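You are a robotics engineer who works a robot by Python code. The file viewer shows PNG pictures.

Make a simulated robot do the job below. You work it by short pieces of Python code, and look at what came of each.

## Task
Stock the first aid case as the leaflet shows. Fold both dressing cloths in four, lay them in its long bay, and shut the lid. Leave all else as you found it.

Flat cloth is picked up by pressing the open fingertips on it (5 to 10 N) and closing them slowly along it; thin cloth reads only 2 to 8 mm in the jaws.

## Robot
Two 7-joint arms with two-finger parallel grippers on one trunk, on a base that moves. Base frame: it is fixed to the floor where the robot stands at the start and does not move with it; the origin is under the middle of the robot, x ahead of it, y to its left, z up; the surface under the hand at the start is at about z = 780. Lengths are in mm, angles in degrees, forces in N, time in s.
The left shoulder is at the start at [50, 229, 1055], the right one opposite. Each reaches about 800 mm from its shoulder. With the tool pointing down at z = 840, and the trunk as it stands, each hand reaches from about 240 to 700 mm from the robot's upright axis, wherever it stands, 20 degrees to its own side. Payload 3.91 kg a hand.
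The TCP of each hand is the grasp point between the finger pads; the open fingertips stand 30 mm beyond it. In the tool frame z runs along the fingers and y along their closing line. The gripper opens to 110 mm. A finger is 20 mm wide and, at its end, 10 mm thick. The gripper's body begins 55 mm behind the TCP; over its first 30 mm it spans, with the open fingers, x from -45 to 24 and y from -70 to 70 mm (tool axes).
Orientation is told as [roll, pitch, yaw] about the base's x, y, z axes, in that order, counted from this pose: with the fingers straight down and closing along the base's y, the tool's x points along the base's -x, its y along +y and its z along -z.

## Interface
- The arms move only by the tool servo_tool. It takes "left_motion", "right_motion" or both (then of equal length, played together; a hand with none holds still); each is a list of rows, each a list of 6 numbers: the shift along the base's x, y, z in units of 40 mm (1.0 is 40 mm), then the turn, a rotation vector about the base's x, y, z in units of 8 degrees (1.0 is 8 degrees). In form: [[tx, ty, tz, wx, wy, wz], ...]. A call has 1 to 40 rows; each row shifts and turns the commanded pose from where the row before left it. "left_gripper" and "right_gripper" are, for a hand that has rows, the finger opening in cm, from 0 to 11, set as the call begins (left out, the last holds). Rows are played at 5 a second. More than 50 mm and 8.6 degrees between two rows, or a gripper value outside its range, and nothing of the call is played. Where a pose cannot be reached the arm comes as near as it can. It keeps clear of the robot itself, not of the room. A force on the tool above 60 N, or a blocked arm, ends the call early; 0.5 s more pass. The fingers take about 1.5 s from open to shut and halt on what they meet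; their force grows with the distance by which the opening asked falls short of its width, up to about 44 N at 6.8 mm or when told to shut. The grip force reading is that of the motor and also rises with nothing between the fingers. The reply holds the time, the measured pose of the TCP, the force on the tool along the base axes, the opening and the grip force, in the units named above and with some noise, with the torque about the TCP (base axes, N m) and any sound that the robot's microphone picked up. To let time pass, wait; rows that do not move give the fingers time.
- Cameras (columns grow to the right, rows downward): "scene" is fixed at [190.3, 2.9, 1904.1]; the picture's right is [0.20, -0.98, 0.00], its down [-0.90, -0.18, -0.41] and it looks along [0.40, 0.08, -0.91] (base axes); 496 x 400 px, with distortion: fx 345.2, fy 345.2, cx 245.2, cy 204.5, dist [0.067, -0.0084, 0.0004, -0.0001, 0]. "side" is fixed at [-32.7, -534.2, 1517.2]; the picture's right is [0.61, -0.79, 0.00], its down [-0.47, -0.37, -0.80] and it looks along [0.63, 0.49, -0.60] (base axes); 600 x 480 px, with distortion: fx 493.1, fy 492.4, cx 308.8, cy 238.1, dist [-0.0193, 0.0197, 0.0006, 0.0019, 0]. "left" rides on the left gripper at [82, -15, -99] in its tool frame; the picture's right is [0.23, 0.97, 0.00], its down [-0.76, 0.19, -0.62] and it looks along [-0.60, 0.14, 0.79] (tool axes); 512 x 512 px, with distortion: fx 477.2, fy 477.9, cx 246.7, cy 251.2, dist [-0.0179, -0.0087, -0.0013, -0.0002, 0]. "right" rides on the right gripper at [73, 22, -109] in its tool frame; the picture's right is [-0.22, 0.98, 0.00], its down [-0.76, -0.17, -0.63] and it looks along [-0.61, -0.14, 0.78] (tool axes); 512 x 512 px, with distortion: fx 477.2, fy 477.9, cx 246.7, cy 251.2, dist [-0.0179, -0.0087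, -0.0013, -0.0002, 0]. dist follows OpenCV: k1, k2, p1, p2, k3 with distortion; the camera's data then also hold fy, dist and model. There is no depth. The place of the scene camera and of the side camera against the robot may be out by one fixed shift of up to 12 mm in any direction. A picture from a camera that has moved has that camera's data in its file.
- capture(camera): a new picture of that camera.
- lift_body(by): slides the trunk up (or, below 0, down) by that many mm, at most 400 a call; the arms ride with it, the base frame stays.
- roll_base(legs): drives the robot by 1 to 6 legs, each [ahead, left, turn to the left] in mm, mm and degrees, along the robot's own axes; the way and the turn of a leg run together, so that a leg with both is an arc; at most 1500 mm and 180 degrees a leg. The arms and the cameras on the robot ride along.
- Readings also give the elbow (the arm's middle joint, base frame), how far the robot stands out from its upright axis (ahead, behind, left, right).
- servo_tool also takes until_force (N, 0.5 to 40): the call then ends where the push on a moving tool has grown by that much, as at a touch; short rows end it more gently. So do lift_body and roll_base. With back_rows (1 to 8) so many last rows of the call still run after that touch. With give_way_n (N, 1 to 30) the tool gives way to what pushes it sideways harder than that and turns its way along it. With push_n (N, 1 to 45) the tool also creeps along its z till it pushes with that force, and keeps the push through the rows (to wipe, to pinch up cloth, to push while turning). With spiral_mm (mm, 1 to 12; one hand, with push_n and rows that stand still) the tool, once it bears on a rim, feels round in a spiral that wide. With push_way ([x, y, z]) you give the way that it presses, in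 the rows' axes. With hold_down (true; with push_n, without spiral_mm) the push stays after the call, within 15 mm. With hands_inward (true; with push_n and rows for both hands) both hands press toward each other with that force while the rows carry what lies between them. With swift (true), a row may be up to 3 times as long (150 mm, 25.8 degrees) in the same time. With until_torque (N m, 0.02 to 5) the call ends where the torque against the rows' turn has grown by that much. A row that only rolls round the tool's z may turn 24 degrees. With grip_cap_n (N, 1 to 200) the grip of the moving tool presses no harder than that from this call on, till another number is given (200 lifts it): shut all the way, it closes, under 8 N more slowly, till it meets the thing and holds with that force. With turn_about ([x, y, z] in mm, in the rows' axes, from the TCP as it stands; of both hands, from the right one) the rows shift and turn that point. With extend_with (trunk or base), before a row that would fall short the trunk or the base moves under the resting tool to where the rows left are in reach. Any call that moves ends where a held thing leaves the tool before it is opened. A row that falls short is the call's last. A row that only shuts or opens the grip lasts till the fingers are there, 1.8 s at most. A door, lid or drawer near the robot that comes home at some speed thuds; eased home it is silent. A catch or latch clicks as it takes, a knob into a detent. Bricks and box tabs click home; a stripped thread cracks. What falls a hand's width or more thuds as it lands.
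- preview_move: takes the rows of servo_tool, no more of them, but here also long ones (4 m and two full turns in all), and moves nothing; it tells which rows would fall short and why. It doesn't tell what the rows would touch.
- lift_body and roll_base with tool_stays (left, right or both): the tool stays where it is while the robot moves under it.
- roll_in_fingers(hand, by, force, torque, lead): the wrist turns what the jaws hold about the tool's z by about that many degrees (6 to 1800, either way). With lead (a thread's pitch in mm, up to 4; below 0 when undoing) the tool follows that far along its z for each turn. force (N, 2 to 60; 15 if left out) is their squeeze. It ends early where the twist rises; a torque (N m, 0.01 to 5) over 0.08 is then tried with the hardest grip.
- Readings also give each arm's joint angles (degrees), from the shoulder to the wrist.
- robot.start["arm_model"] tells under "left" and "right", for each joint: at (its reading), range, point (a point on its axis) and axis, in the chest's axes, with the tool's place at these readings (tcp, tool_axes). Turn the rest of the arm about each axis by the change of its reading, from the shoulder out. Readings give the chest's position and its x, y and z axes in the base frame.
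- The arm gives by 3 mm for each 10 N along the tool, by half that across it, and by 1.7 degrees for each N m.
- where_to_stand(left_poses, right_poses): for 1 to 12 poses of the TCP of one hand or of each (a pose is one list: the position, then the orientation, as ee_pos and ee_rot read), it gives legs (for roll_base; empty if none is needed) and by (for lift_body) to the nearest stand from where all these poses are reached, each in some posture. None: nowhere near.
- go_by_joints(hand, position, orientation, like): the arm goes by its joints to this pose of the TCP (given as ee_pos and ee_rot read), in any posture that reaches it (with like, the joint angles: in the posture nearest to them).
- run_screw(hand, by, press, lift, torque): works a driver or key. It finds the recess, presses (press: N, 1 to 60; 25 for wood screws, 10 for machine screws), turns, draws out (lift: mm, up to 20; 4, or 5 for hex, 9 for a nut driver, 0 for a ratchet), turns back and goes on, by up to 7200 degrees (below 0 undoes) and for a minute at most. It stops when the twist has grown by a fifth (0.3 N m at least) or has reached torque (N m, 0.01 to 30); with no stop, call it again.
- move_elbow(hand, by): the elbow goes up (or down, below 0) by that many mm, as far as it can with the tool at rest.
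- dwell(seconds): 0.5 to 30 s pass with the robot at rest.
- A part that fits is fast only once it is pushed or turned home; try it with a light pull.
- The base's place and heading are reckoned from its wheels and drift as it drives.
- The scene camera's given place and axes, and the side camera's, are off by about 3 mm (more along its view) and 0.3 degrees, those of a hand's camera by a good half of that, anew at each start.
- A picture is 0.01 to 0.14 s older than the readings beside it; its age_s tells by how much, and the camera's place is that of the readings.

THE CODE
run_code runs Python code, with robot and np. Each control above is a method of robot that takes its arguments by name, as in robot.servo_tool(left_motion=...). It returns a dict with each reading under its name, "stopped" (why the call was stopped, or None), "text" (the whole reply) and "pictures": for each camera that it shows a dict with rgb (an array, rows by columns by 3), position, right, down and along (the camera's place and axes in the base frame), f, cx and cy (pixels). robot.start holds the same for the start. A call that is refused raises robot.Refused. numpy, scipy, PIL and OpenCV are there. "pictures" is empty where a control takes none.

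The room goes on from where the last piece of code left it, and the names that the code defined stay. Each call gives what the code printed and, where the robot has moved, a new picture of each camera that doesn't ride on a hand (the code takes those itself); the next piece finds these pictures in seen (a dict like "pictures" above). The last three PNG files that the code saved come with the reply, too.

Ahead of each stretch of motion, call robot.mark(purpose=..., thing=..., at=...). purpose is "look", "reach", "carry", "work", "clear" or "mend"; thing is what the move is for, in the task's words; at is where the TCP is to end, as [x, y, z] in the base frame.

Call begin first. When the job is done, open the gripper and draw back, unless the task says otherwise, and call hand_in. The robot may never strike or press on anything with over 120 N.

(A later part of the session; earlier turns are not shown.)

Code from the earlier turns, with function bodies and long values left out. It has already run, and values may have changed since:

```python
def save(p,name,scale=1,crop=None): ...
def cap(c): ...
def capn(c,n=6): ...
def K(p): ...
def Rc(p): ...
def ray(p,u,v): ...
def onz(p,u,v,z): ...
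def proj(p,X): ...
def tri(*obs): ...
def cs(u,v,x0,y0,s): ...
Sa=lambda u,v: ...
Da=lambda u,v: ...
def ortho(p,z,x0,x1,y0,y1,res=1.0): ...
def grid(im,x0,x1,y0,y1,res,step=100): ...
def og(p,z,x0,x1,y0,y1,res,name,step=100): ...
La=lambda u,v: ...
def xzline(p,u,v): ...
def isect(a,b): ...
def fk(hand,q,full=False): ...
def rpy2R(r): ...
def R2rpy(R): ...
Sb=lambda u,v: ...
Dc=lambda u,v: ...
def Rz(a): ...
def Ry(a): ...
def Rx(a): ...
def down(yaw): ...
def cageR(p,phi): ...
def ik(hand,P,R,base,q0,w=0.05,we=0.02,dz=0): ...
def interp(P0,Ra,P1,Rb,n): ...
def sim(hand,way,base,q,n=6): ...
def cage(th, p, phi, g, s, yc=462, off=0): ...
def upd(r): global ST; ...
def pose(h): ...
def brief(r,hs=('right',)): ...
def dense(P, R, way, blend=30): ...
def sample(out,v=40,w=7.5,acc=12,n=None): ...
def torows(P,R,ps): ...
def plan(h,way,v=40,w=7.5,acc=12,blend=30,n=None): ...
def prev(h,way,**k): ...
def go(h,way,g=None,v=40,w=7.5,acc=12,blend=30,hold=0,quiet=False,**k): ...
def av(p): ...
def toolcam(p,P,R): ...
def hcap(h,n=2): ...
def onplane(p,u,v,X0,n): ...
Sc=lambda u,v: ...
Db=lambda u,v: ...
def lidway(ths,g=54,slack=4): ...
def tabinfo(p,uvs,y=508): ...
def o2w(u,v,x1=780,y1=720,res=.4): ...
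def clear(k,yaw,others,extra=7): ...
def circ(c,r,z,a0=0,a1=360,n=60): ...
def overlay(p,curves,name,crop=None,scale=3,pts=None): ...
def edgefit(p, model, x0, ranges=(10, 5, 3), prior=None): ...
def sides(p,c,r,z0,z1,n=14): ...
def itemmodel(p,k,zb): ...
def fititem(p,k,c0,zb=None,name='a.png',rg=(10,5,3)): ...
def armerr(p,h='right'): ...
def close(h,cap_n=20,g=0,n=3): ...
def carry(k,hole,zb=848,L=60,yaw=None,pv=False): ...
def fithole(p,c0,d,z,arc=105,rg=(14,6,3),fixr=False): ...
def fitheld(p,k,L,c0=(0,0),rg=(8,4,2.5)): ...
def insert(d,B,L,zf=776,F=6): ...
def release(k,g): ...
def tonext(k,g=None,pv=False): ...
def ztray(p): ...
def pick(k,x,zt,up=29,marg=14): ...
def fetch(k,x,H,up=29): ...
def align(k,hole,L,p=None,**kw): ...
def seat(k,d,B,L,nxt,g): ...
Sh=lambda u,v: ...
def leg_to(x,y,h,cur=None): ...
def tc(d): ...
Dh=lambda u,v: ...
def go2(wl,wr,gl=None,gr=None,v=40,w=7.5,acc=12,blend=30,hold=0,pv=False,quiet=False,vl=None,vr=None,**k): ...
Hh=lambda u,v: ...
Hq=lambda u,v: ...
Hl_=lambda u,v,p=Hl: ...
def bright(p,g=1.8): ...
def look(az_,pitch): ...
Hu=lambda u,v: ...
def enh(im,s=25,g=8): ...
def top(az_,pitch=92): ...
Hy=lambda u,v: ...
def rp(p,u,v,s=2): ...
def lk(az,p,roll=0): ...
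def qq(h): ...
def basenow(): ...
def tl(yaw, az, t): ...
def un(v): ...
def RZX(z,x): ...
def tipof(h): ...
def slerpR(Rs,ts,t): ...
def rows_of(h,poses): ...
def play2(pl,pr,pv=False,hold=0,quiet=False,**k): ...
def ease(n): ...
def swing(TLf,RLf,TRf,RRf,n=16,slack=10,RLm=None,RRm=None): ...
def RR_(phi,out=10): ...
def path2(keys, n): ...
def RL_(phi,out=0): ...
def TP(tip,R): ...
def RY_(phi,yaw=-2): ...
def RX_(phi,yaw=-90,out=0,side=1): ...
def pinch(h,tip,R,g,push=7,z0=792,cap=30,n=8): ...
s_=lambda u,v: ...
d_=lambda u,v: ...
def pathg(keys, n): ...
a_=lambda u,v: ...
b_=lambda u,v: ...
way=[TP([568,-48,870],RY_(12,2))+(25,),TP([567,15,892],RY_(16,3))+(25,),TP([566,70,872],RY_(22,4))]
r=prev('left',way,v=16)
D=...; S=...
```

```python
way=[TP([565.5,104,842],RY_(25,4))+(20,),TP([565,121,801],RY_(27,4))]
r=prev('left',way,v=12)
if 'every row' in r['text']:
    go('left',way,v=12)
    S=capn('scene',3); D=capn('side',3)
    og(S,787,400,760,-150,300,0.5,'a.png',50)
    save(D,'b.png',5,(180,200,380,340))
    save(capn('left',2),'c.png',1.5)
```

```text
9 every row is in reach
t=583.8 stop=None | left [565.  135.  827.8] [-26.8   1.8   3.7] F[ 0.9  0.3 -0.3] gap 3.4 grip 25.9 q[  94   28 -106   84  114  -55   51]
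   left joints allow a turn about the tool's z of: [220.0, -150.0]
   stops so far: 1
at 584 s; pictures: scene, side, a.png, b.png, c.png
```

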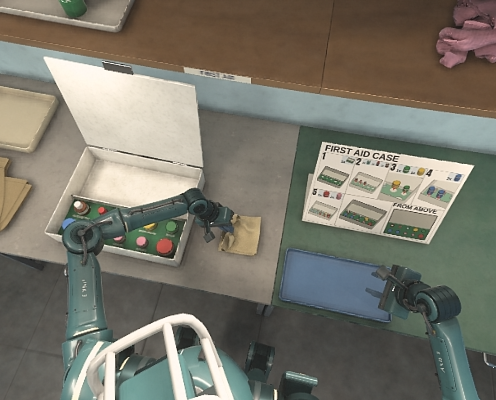

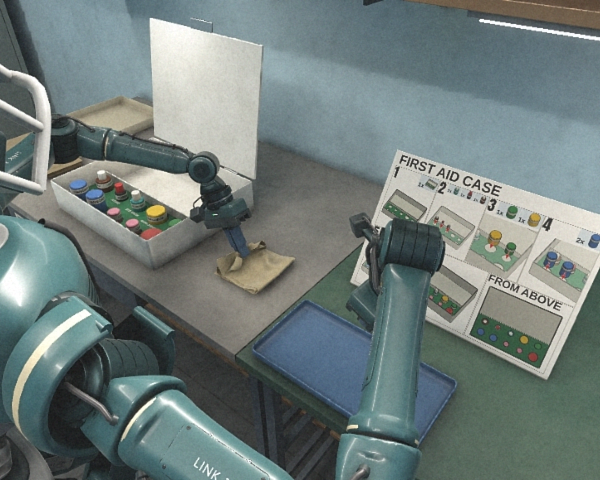

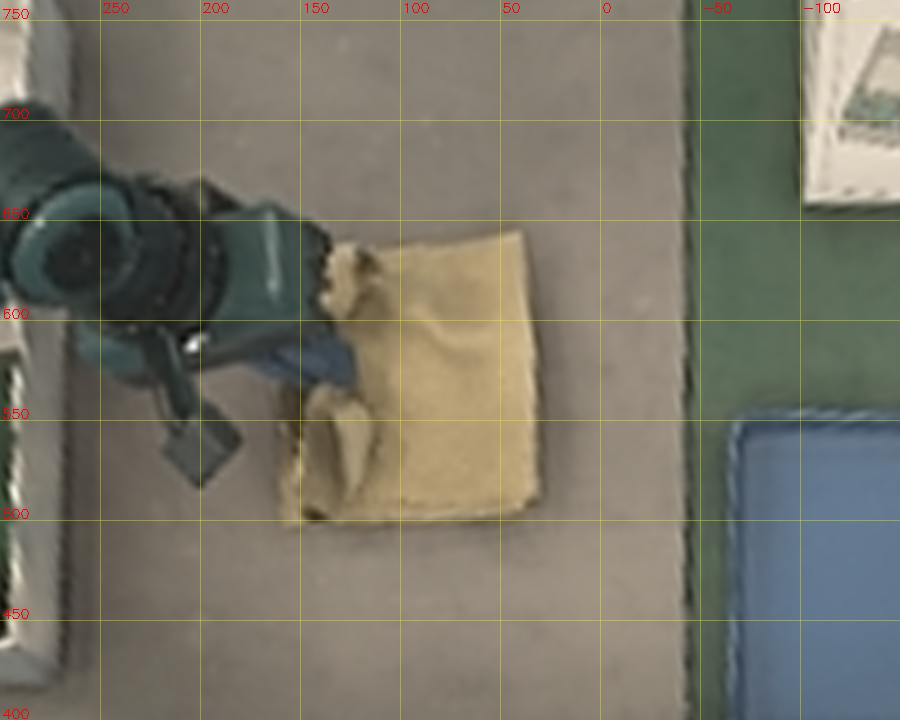

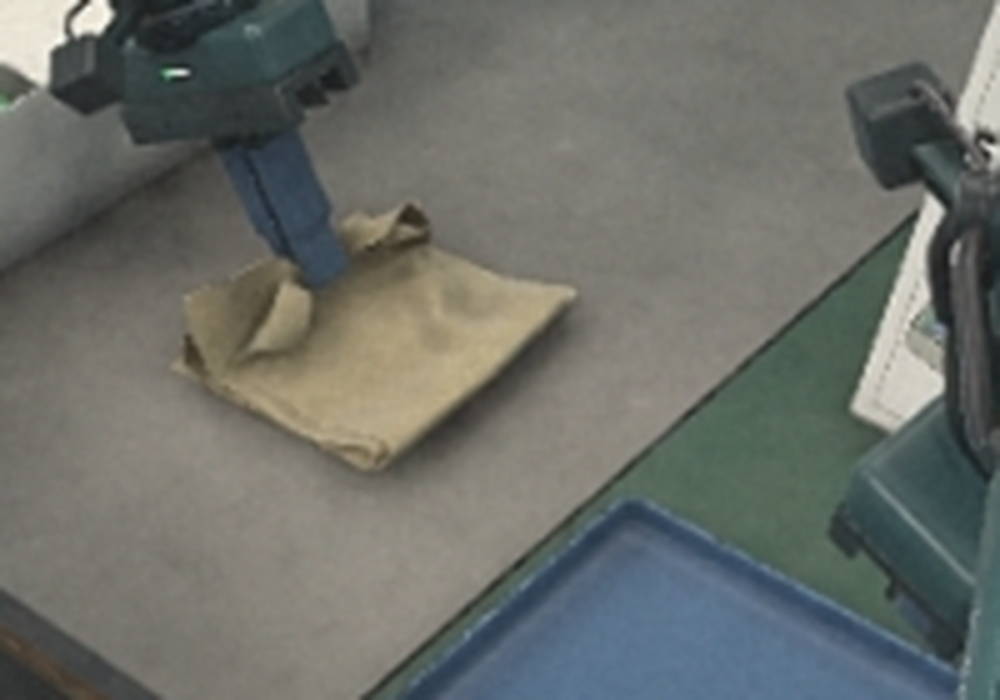

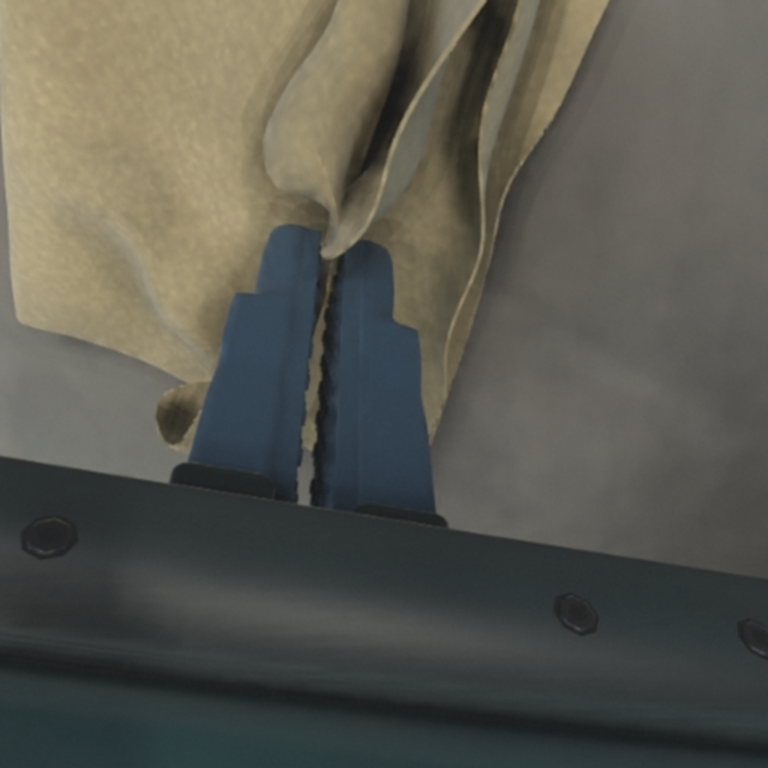

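```python
robot.mark(purpose='clear',thing='yellow dressing cloth',at=[565,175,870])
r=upd(robot.servo_tool(left_motion=[[0]*6]*2,left_gripper=3.0));brief(r,('left',))
save(capn('left',2),'c.png',1.5)
way=[TP([563,146,801],RY_(15,4))+(12,),TP([561,176,806],RY_(4,4))+(12,),TP([561,178,842],RY_(4,4))]
go('left',way,v=12)
S=capn('scene',3); D=capn('side',3)
save(D,'b.png',5,(180,200,380,340))
save(capn('left',2),'a.png',1.5)
```

```text
t=584.8 stop=None | left [565.  135.  827.8] [-26.7   1.9   3.7] F[0.5 0.1 0. ] gap 30.4 grip 0.0 q[  94   28 -106   84  114  -55   51]
   left joints allow a turn about the tool's z of: [220.0, -150.0]
   stops so far: 1
t=586.8 stop=None | left [560.7 180.  871.7] [-4.1  0.2  3.7] F[ 0.3  0.  -0.2] gap 30.4 grip 0.0 q[ 107   23 -114   84  110  -72   58]
   left joints allow a turn about the tool's z of: [230.0, -130.0]
   stops so far: 1
at 587 s; pictures: scene, side, c.png, b.png, a.png
```

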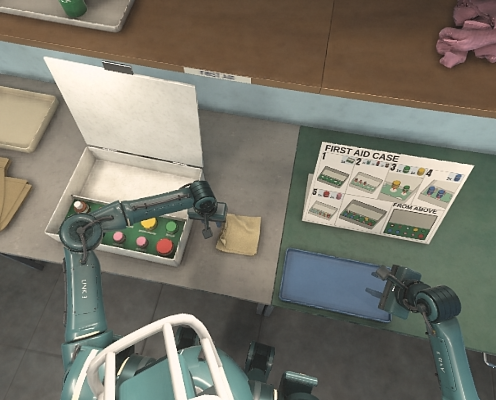

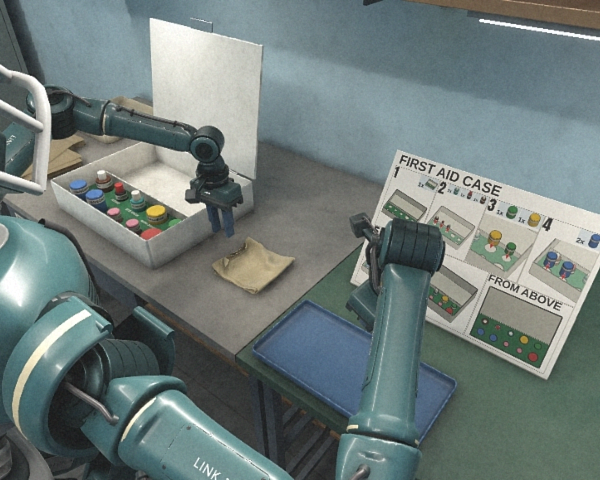

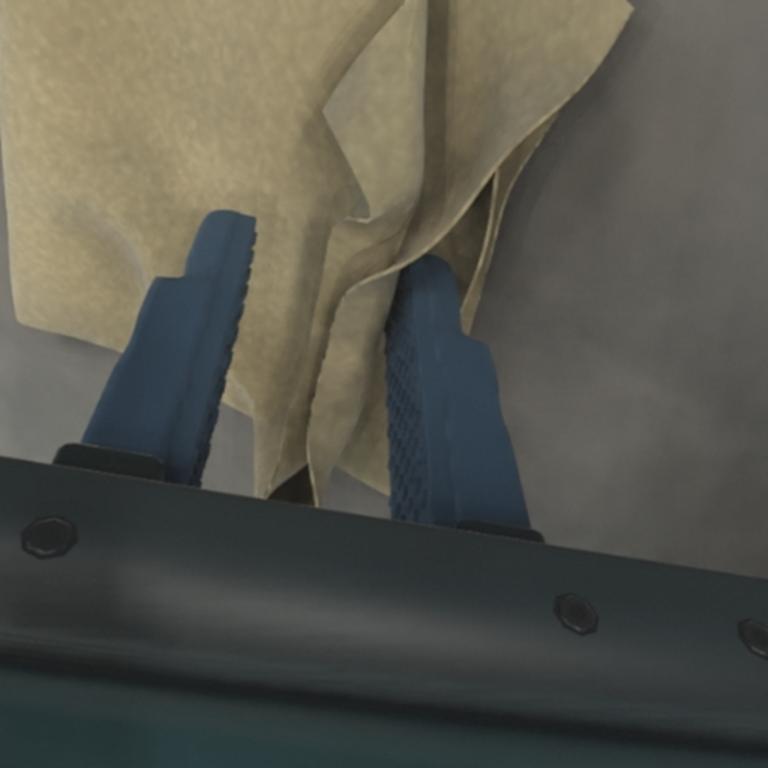

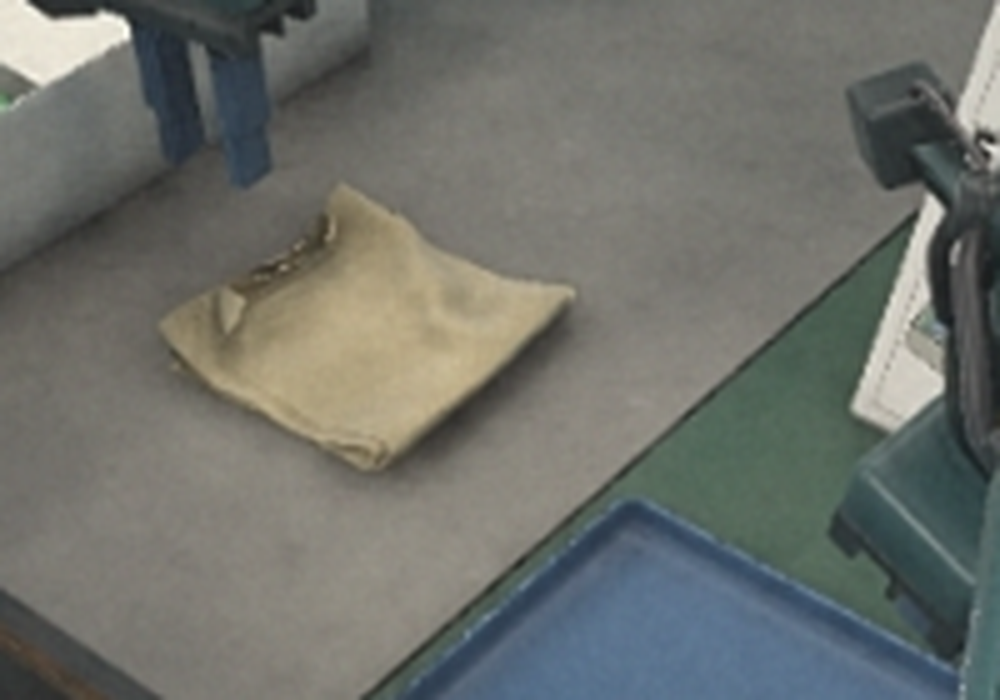

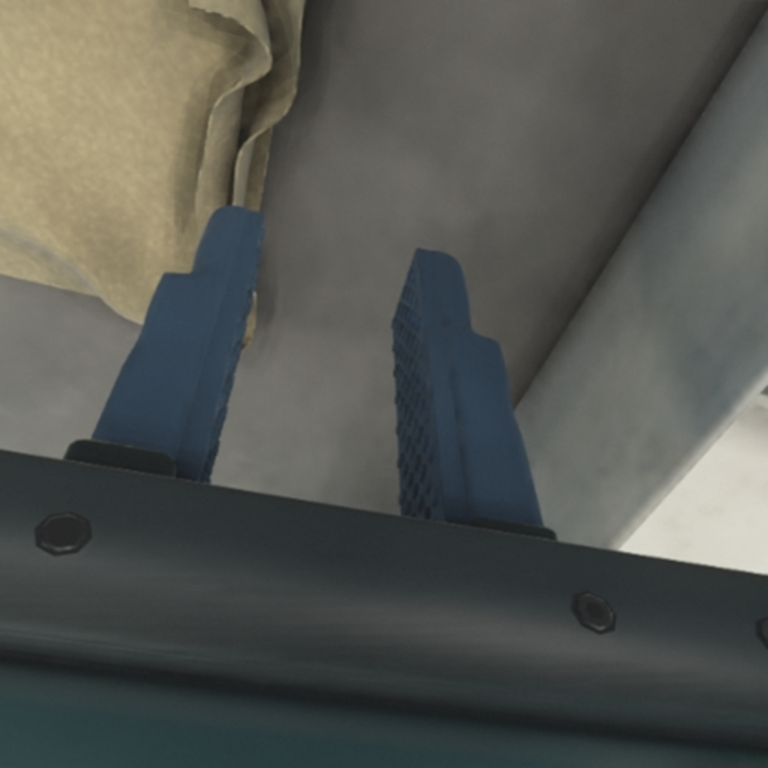

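```python
S=capn('scene',6); D=capn('side',6)
og(S,790,460,680,0,220,0.25,'a.png',20)
save(D,'b.png',10,(200,225,305,305))
L=capn('left',3)
og(L,783,500,700,60,260,0.25,'c.png',20)
```

```text
at 587 s; pictures: a.png, b.png, c.png
```

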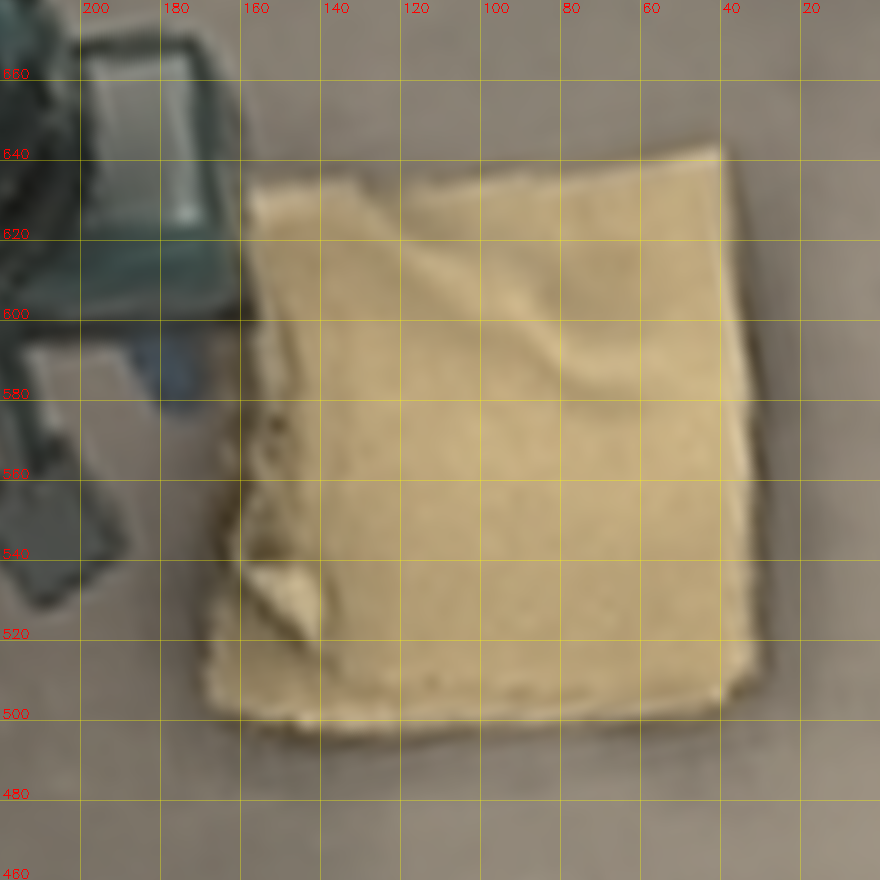

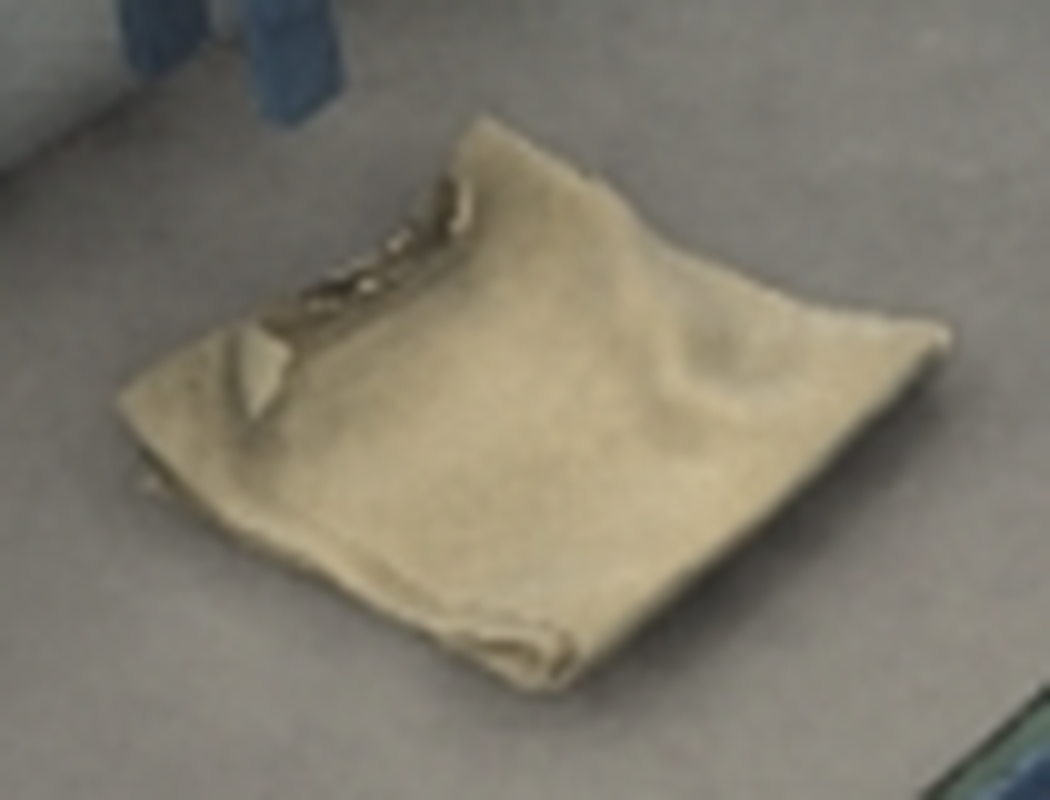

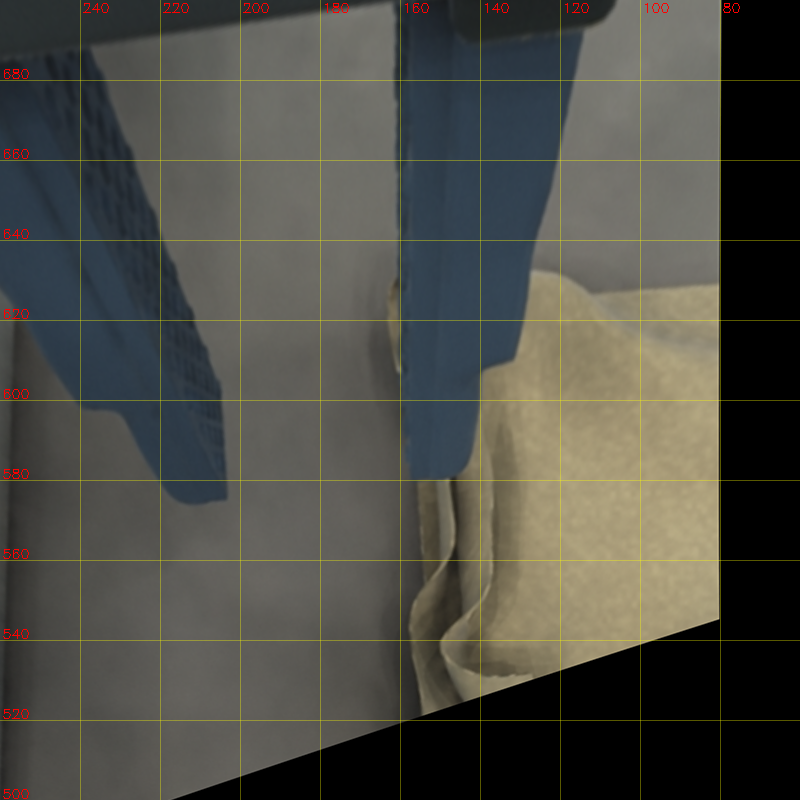

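```python
Rp=RY_(3.8,3)
robot.mark(purpose='reach',thing='folded yellow dressing cloth',at=list(TP([566,143,782],Rp)[0]))
go('left',[TP([566,143,822],Rp)+(10,),TP([566,143,792],Rp)],g=38,v=16,quiet=True)
f0=upd(robot.servo_tool(left_motion=[[0]*6]*2));print(f0['left_force'],f0['left_torque'])
save(capn('left',2),'c.png',1.5)
go('left',[TP([566,143,772],Rp)],v=4,until_force=5,quiet=True);print('touch',tipof('left'))
r=upd(robot.servo_tool(left_motion=[[0]*6]*3,push_n=8,push_way=[0,0,-1]));print(r['left_force'],r['left_torque'],tipof('left'))
L=capn('left',3);save(L,'a.png',1.5)
save(capn('side',3),'b.png',10,(200,225,305,305))
```

```text
[0.6, -0.1, 0.0] [0.01, 0.07, -0.01]
touch [566.1 143.2 782.2]
[-1.4, 0.7, 9.8] [0.26, 0.06, -0.02] [566.  143.1 781.9]
at 591 s; pictures: scene, side, c.png, a.png, b.png
```

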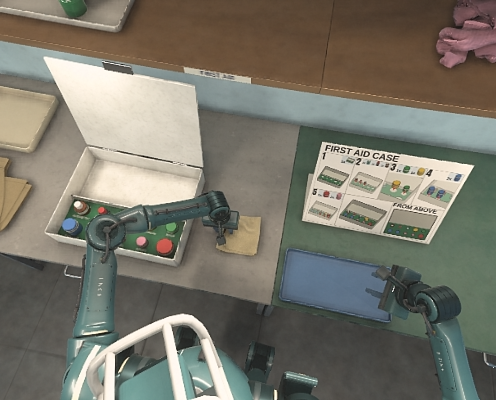

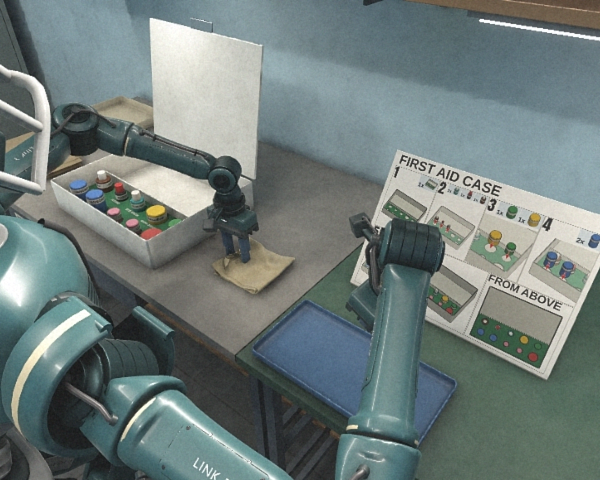

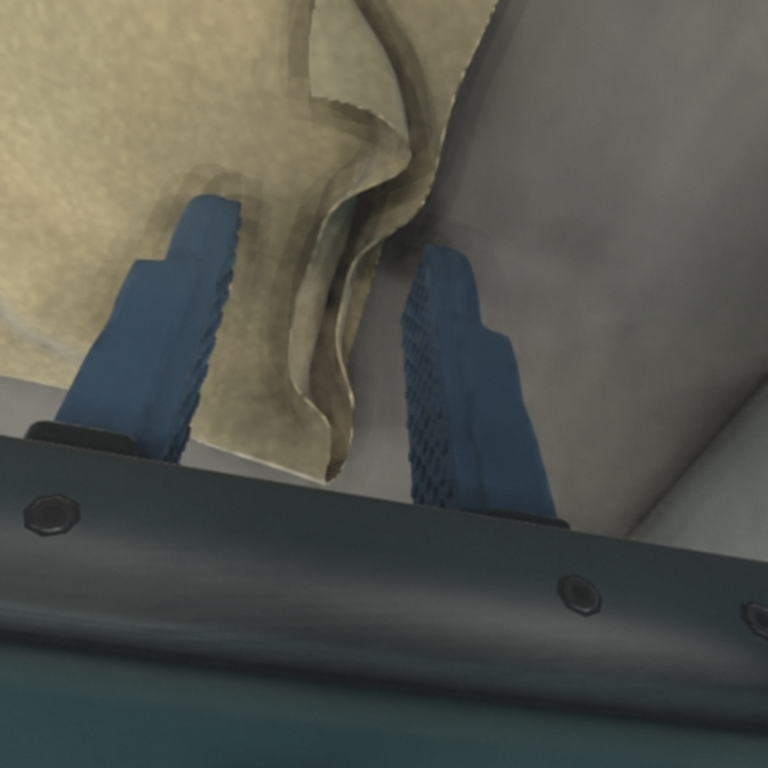

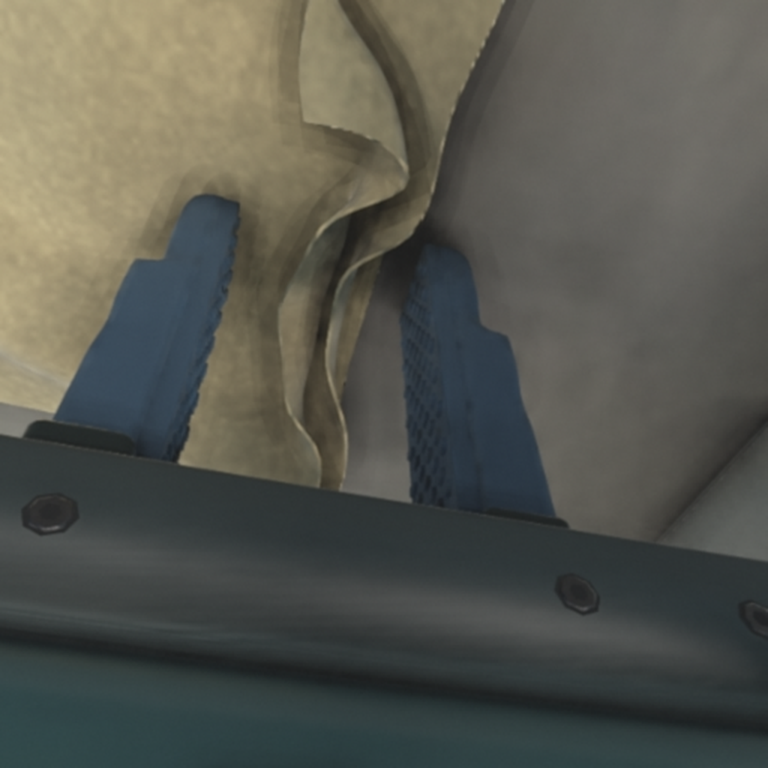

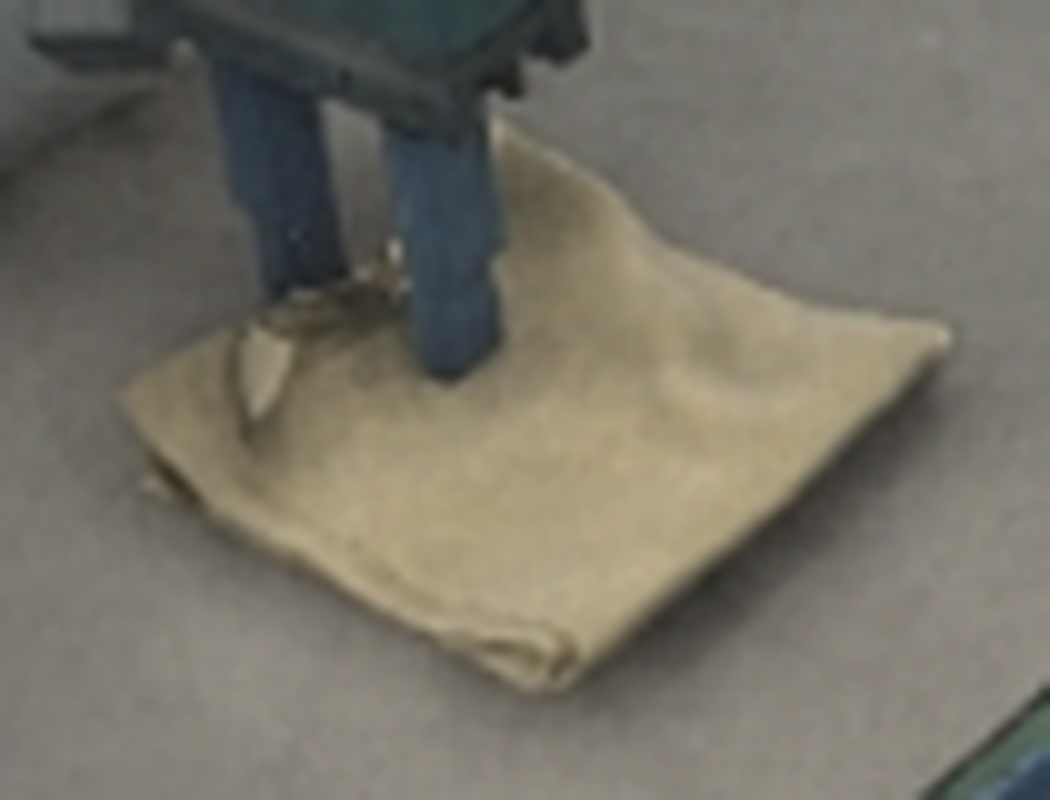

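```python
robot.mark(purpose='work',thing='folded yellow dressing cloth',at=[566,131,812])
rows=[[0,-2.5/40,0,0,0,0]]*2+[[0,-2/40,0,-0.55/8,0,0]]*4+[[0]*6]*3
r=upd(robot.servo_tool(left_motion=rows,left_gripper=0,grip_cap_n=7.5,push_n=8,push_way=[0,0,-1]));brief(r,('left',));print(r['left_torque'],tipof('left'))
L=capn('left',3);save(L,'a.png',1.5)
save(capn('side',3),'b.png',10,(200,225,305,305))
```

```text
t=594.0 stop=None | left [567.2 131.1 812.3] [-6.3  0.1  3.2] F[-0.7 -0.5  7.1] gap 4.8 grip 4.9 q[ 100   16 -114   78  108  -66   60]
   left joints allow a turn about the tool's z of: [230.0, -130.0]
   stops so far: 1
[-0.08, 0.03, -0.02] [567.3 127.8 782.5]
at 594 s; pictures: scene, side, a.png, b.png
```

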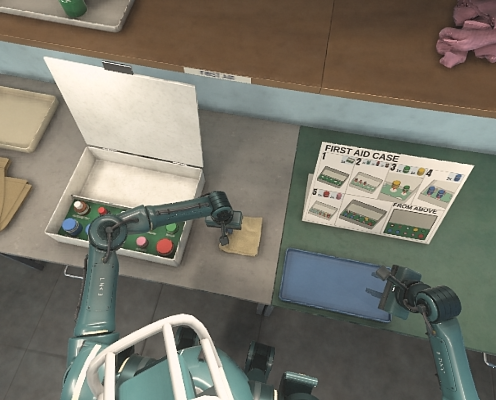

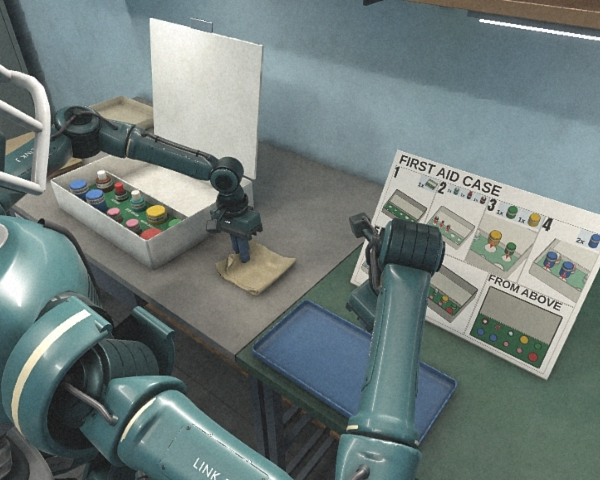

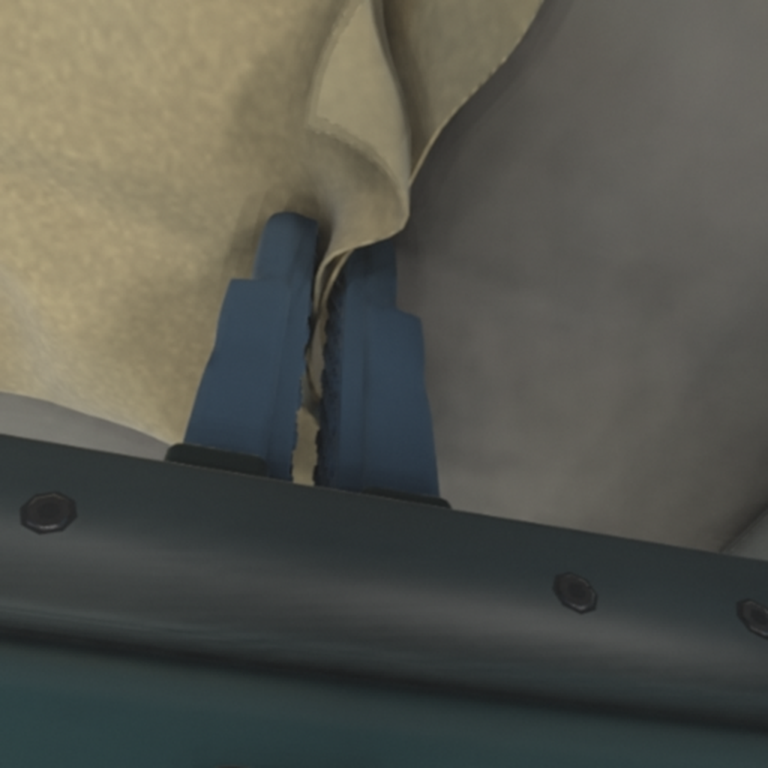

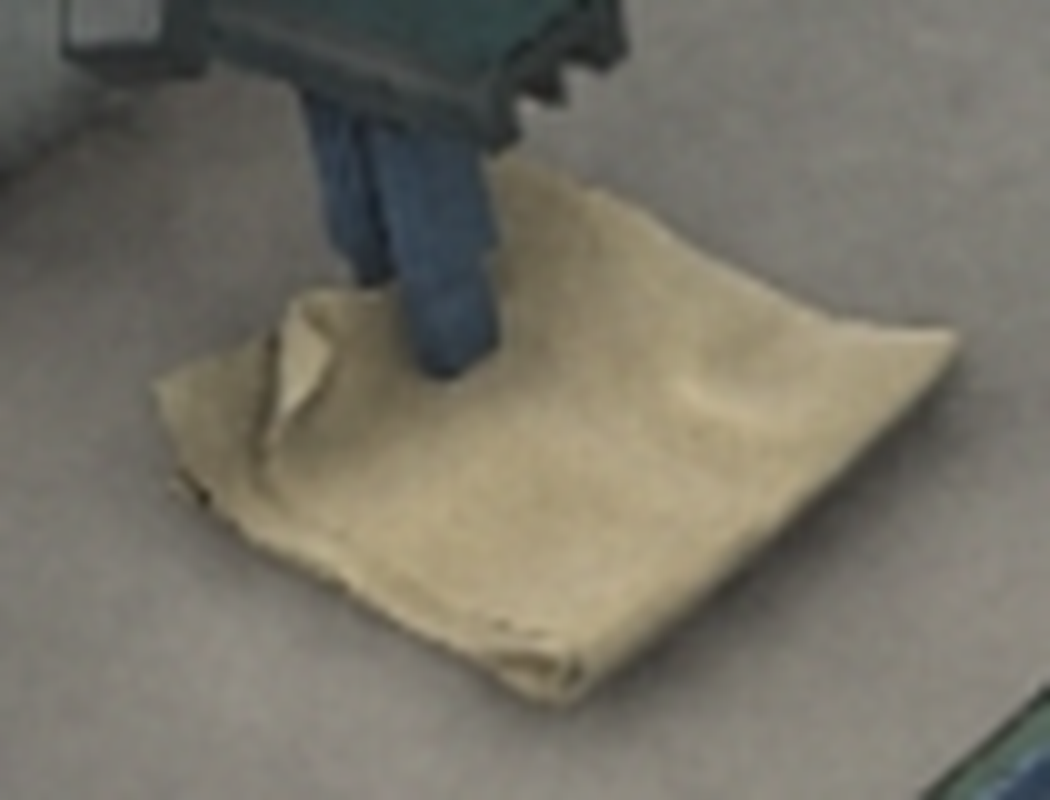

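```python
close('left',30,0,2)
robot.mark(purpose='carry',thing='folded yellow dressing cloth',at=[658,405,830])
go('left',[TP([567,122,825],RY_(8,3))],v=10)
L=capn('left',3);save(L,'a.png',1.5)
save(capn('side',4),'b.png',10,(200,215,305,305))
S=capn('scene',4);og(S,790,460,680,0,220,0.25,'c.png',20)
```

```text
t=594.7 stop=None | left [567.  131.  812.4] [-6.5  0.   3.1] F[ 0.7 -0.5  7. ] gap 2.5 grip 39.3 q[ 100   16 -114   78  108  -65   60]
   left joints allow a turn about the tool's z of: [230.0, -130.0]
   stops so far: 1
t=596.1 stop=None | left [566.3 127.  850.9] [-7.7  0.7  2.6] F[ 0.4  0.1 -0.1] gap 2.5 grip 26.8 q[ 102   17 -111   78  110  -69   59]
   left joints allow a turn about the tool's z of: [230.0, -130.0]
   stops so far: 1
at 596 s; pictures: scene, side, a.png, b.png, c.png
```

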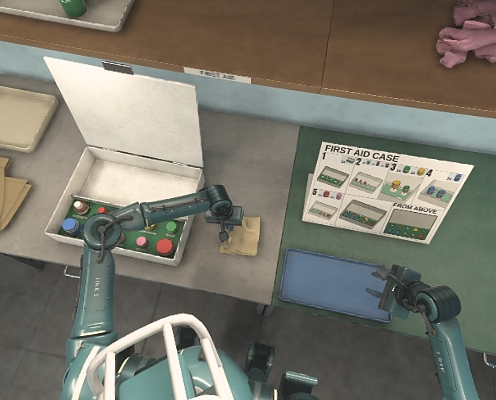

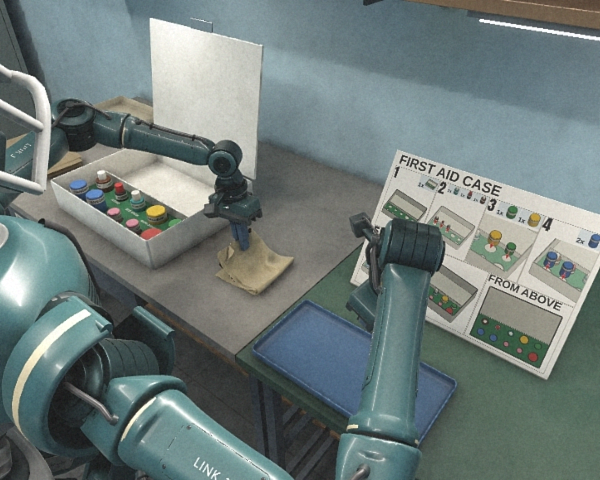

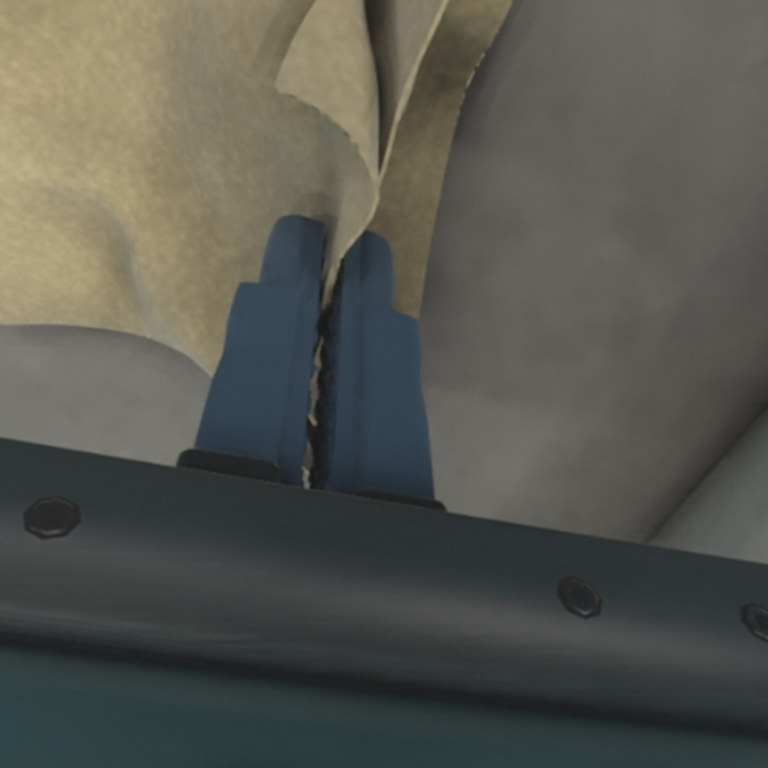

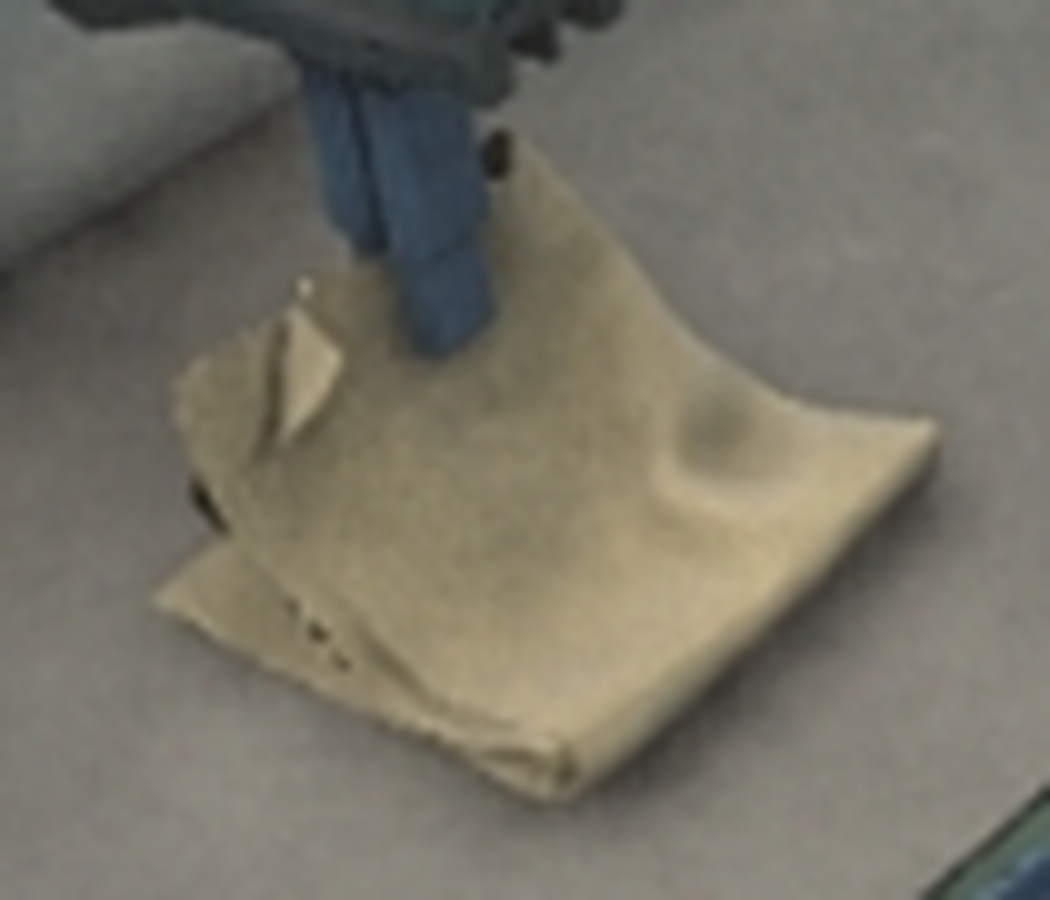

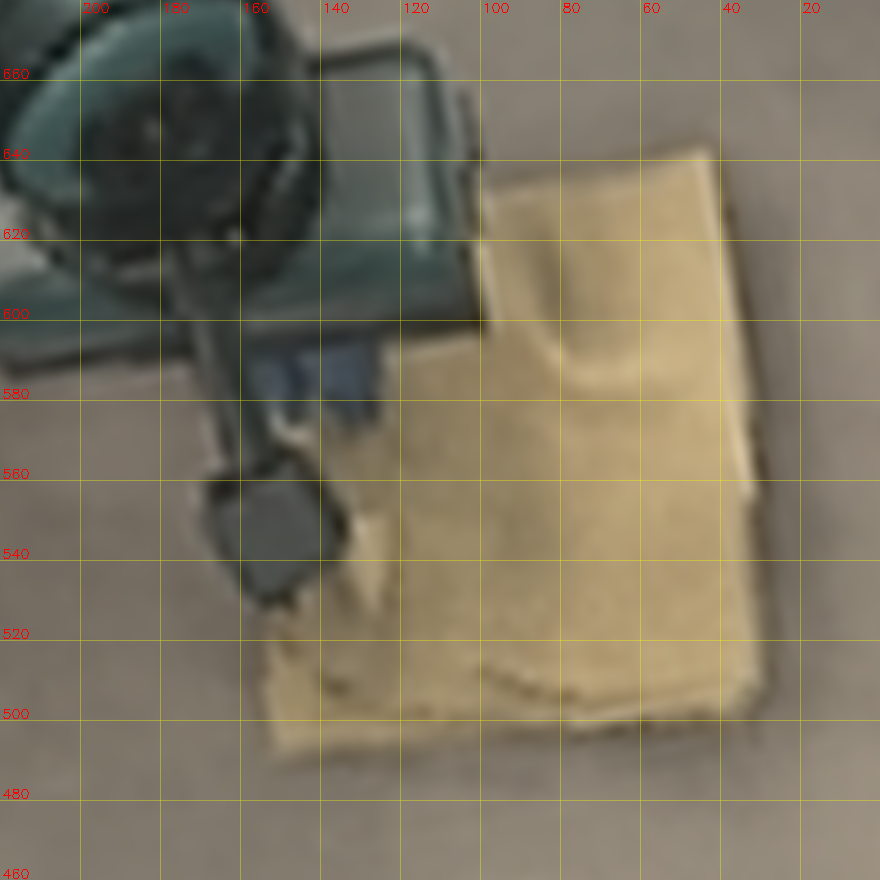

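```python
robot.mark(purpose='mend',thing='folded yellow dressing cloth',at=[566,131,825])
go('left',[TP([566,120,797],RY_(22,3))],v=12)
r=upd(robot.servo_tool(left_motion=[[0]*6]*2,left_gripper=2.6))
way=[TP([565,140,792],RY_(10,3))+(8,),TP([564,160,788],RY_(2,3))+(8,),TP([563,178,788],RY_(0,3))+(8,),TP([556,176,822],RY_(0,0))]
go('left',way,v=10)
L=capn('left',3);save(L,'a.png',1.5)
save(capn('side',4),'b.png',10,(200,215,305,305))
S=capn('scene',4);og(S,790,460,680,0,220,0.25,'c.png',20)
```

```text
t=597.5 stop=None | left [565.7 131.9 825.1] [-22.1   1.1   2.9] F[0.1 0.1 0.1] gap 2.5 grip 27.0 q[  96   25 -108   83  112  -57   53]
   left joints allow a turn about the tool's z of: [220.0, -140.0]
   stops so far: 1
t=600.9 stop=None | left [555.2 175.7 851.7] [ 0.2 -0.2  0.2] F[-0.1 -0.1  0.1] gap 25.6 grip 0.1 q[ 106   21 -115   84  107  -73   58]
   left joints allow a turn about the tool's z of: [230.0, -130.0]
   stops so far: 1
at 601 s; pictures: scene, side, a.png, b.png, c.png
```

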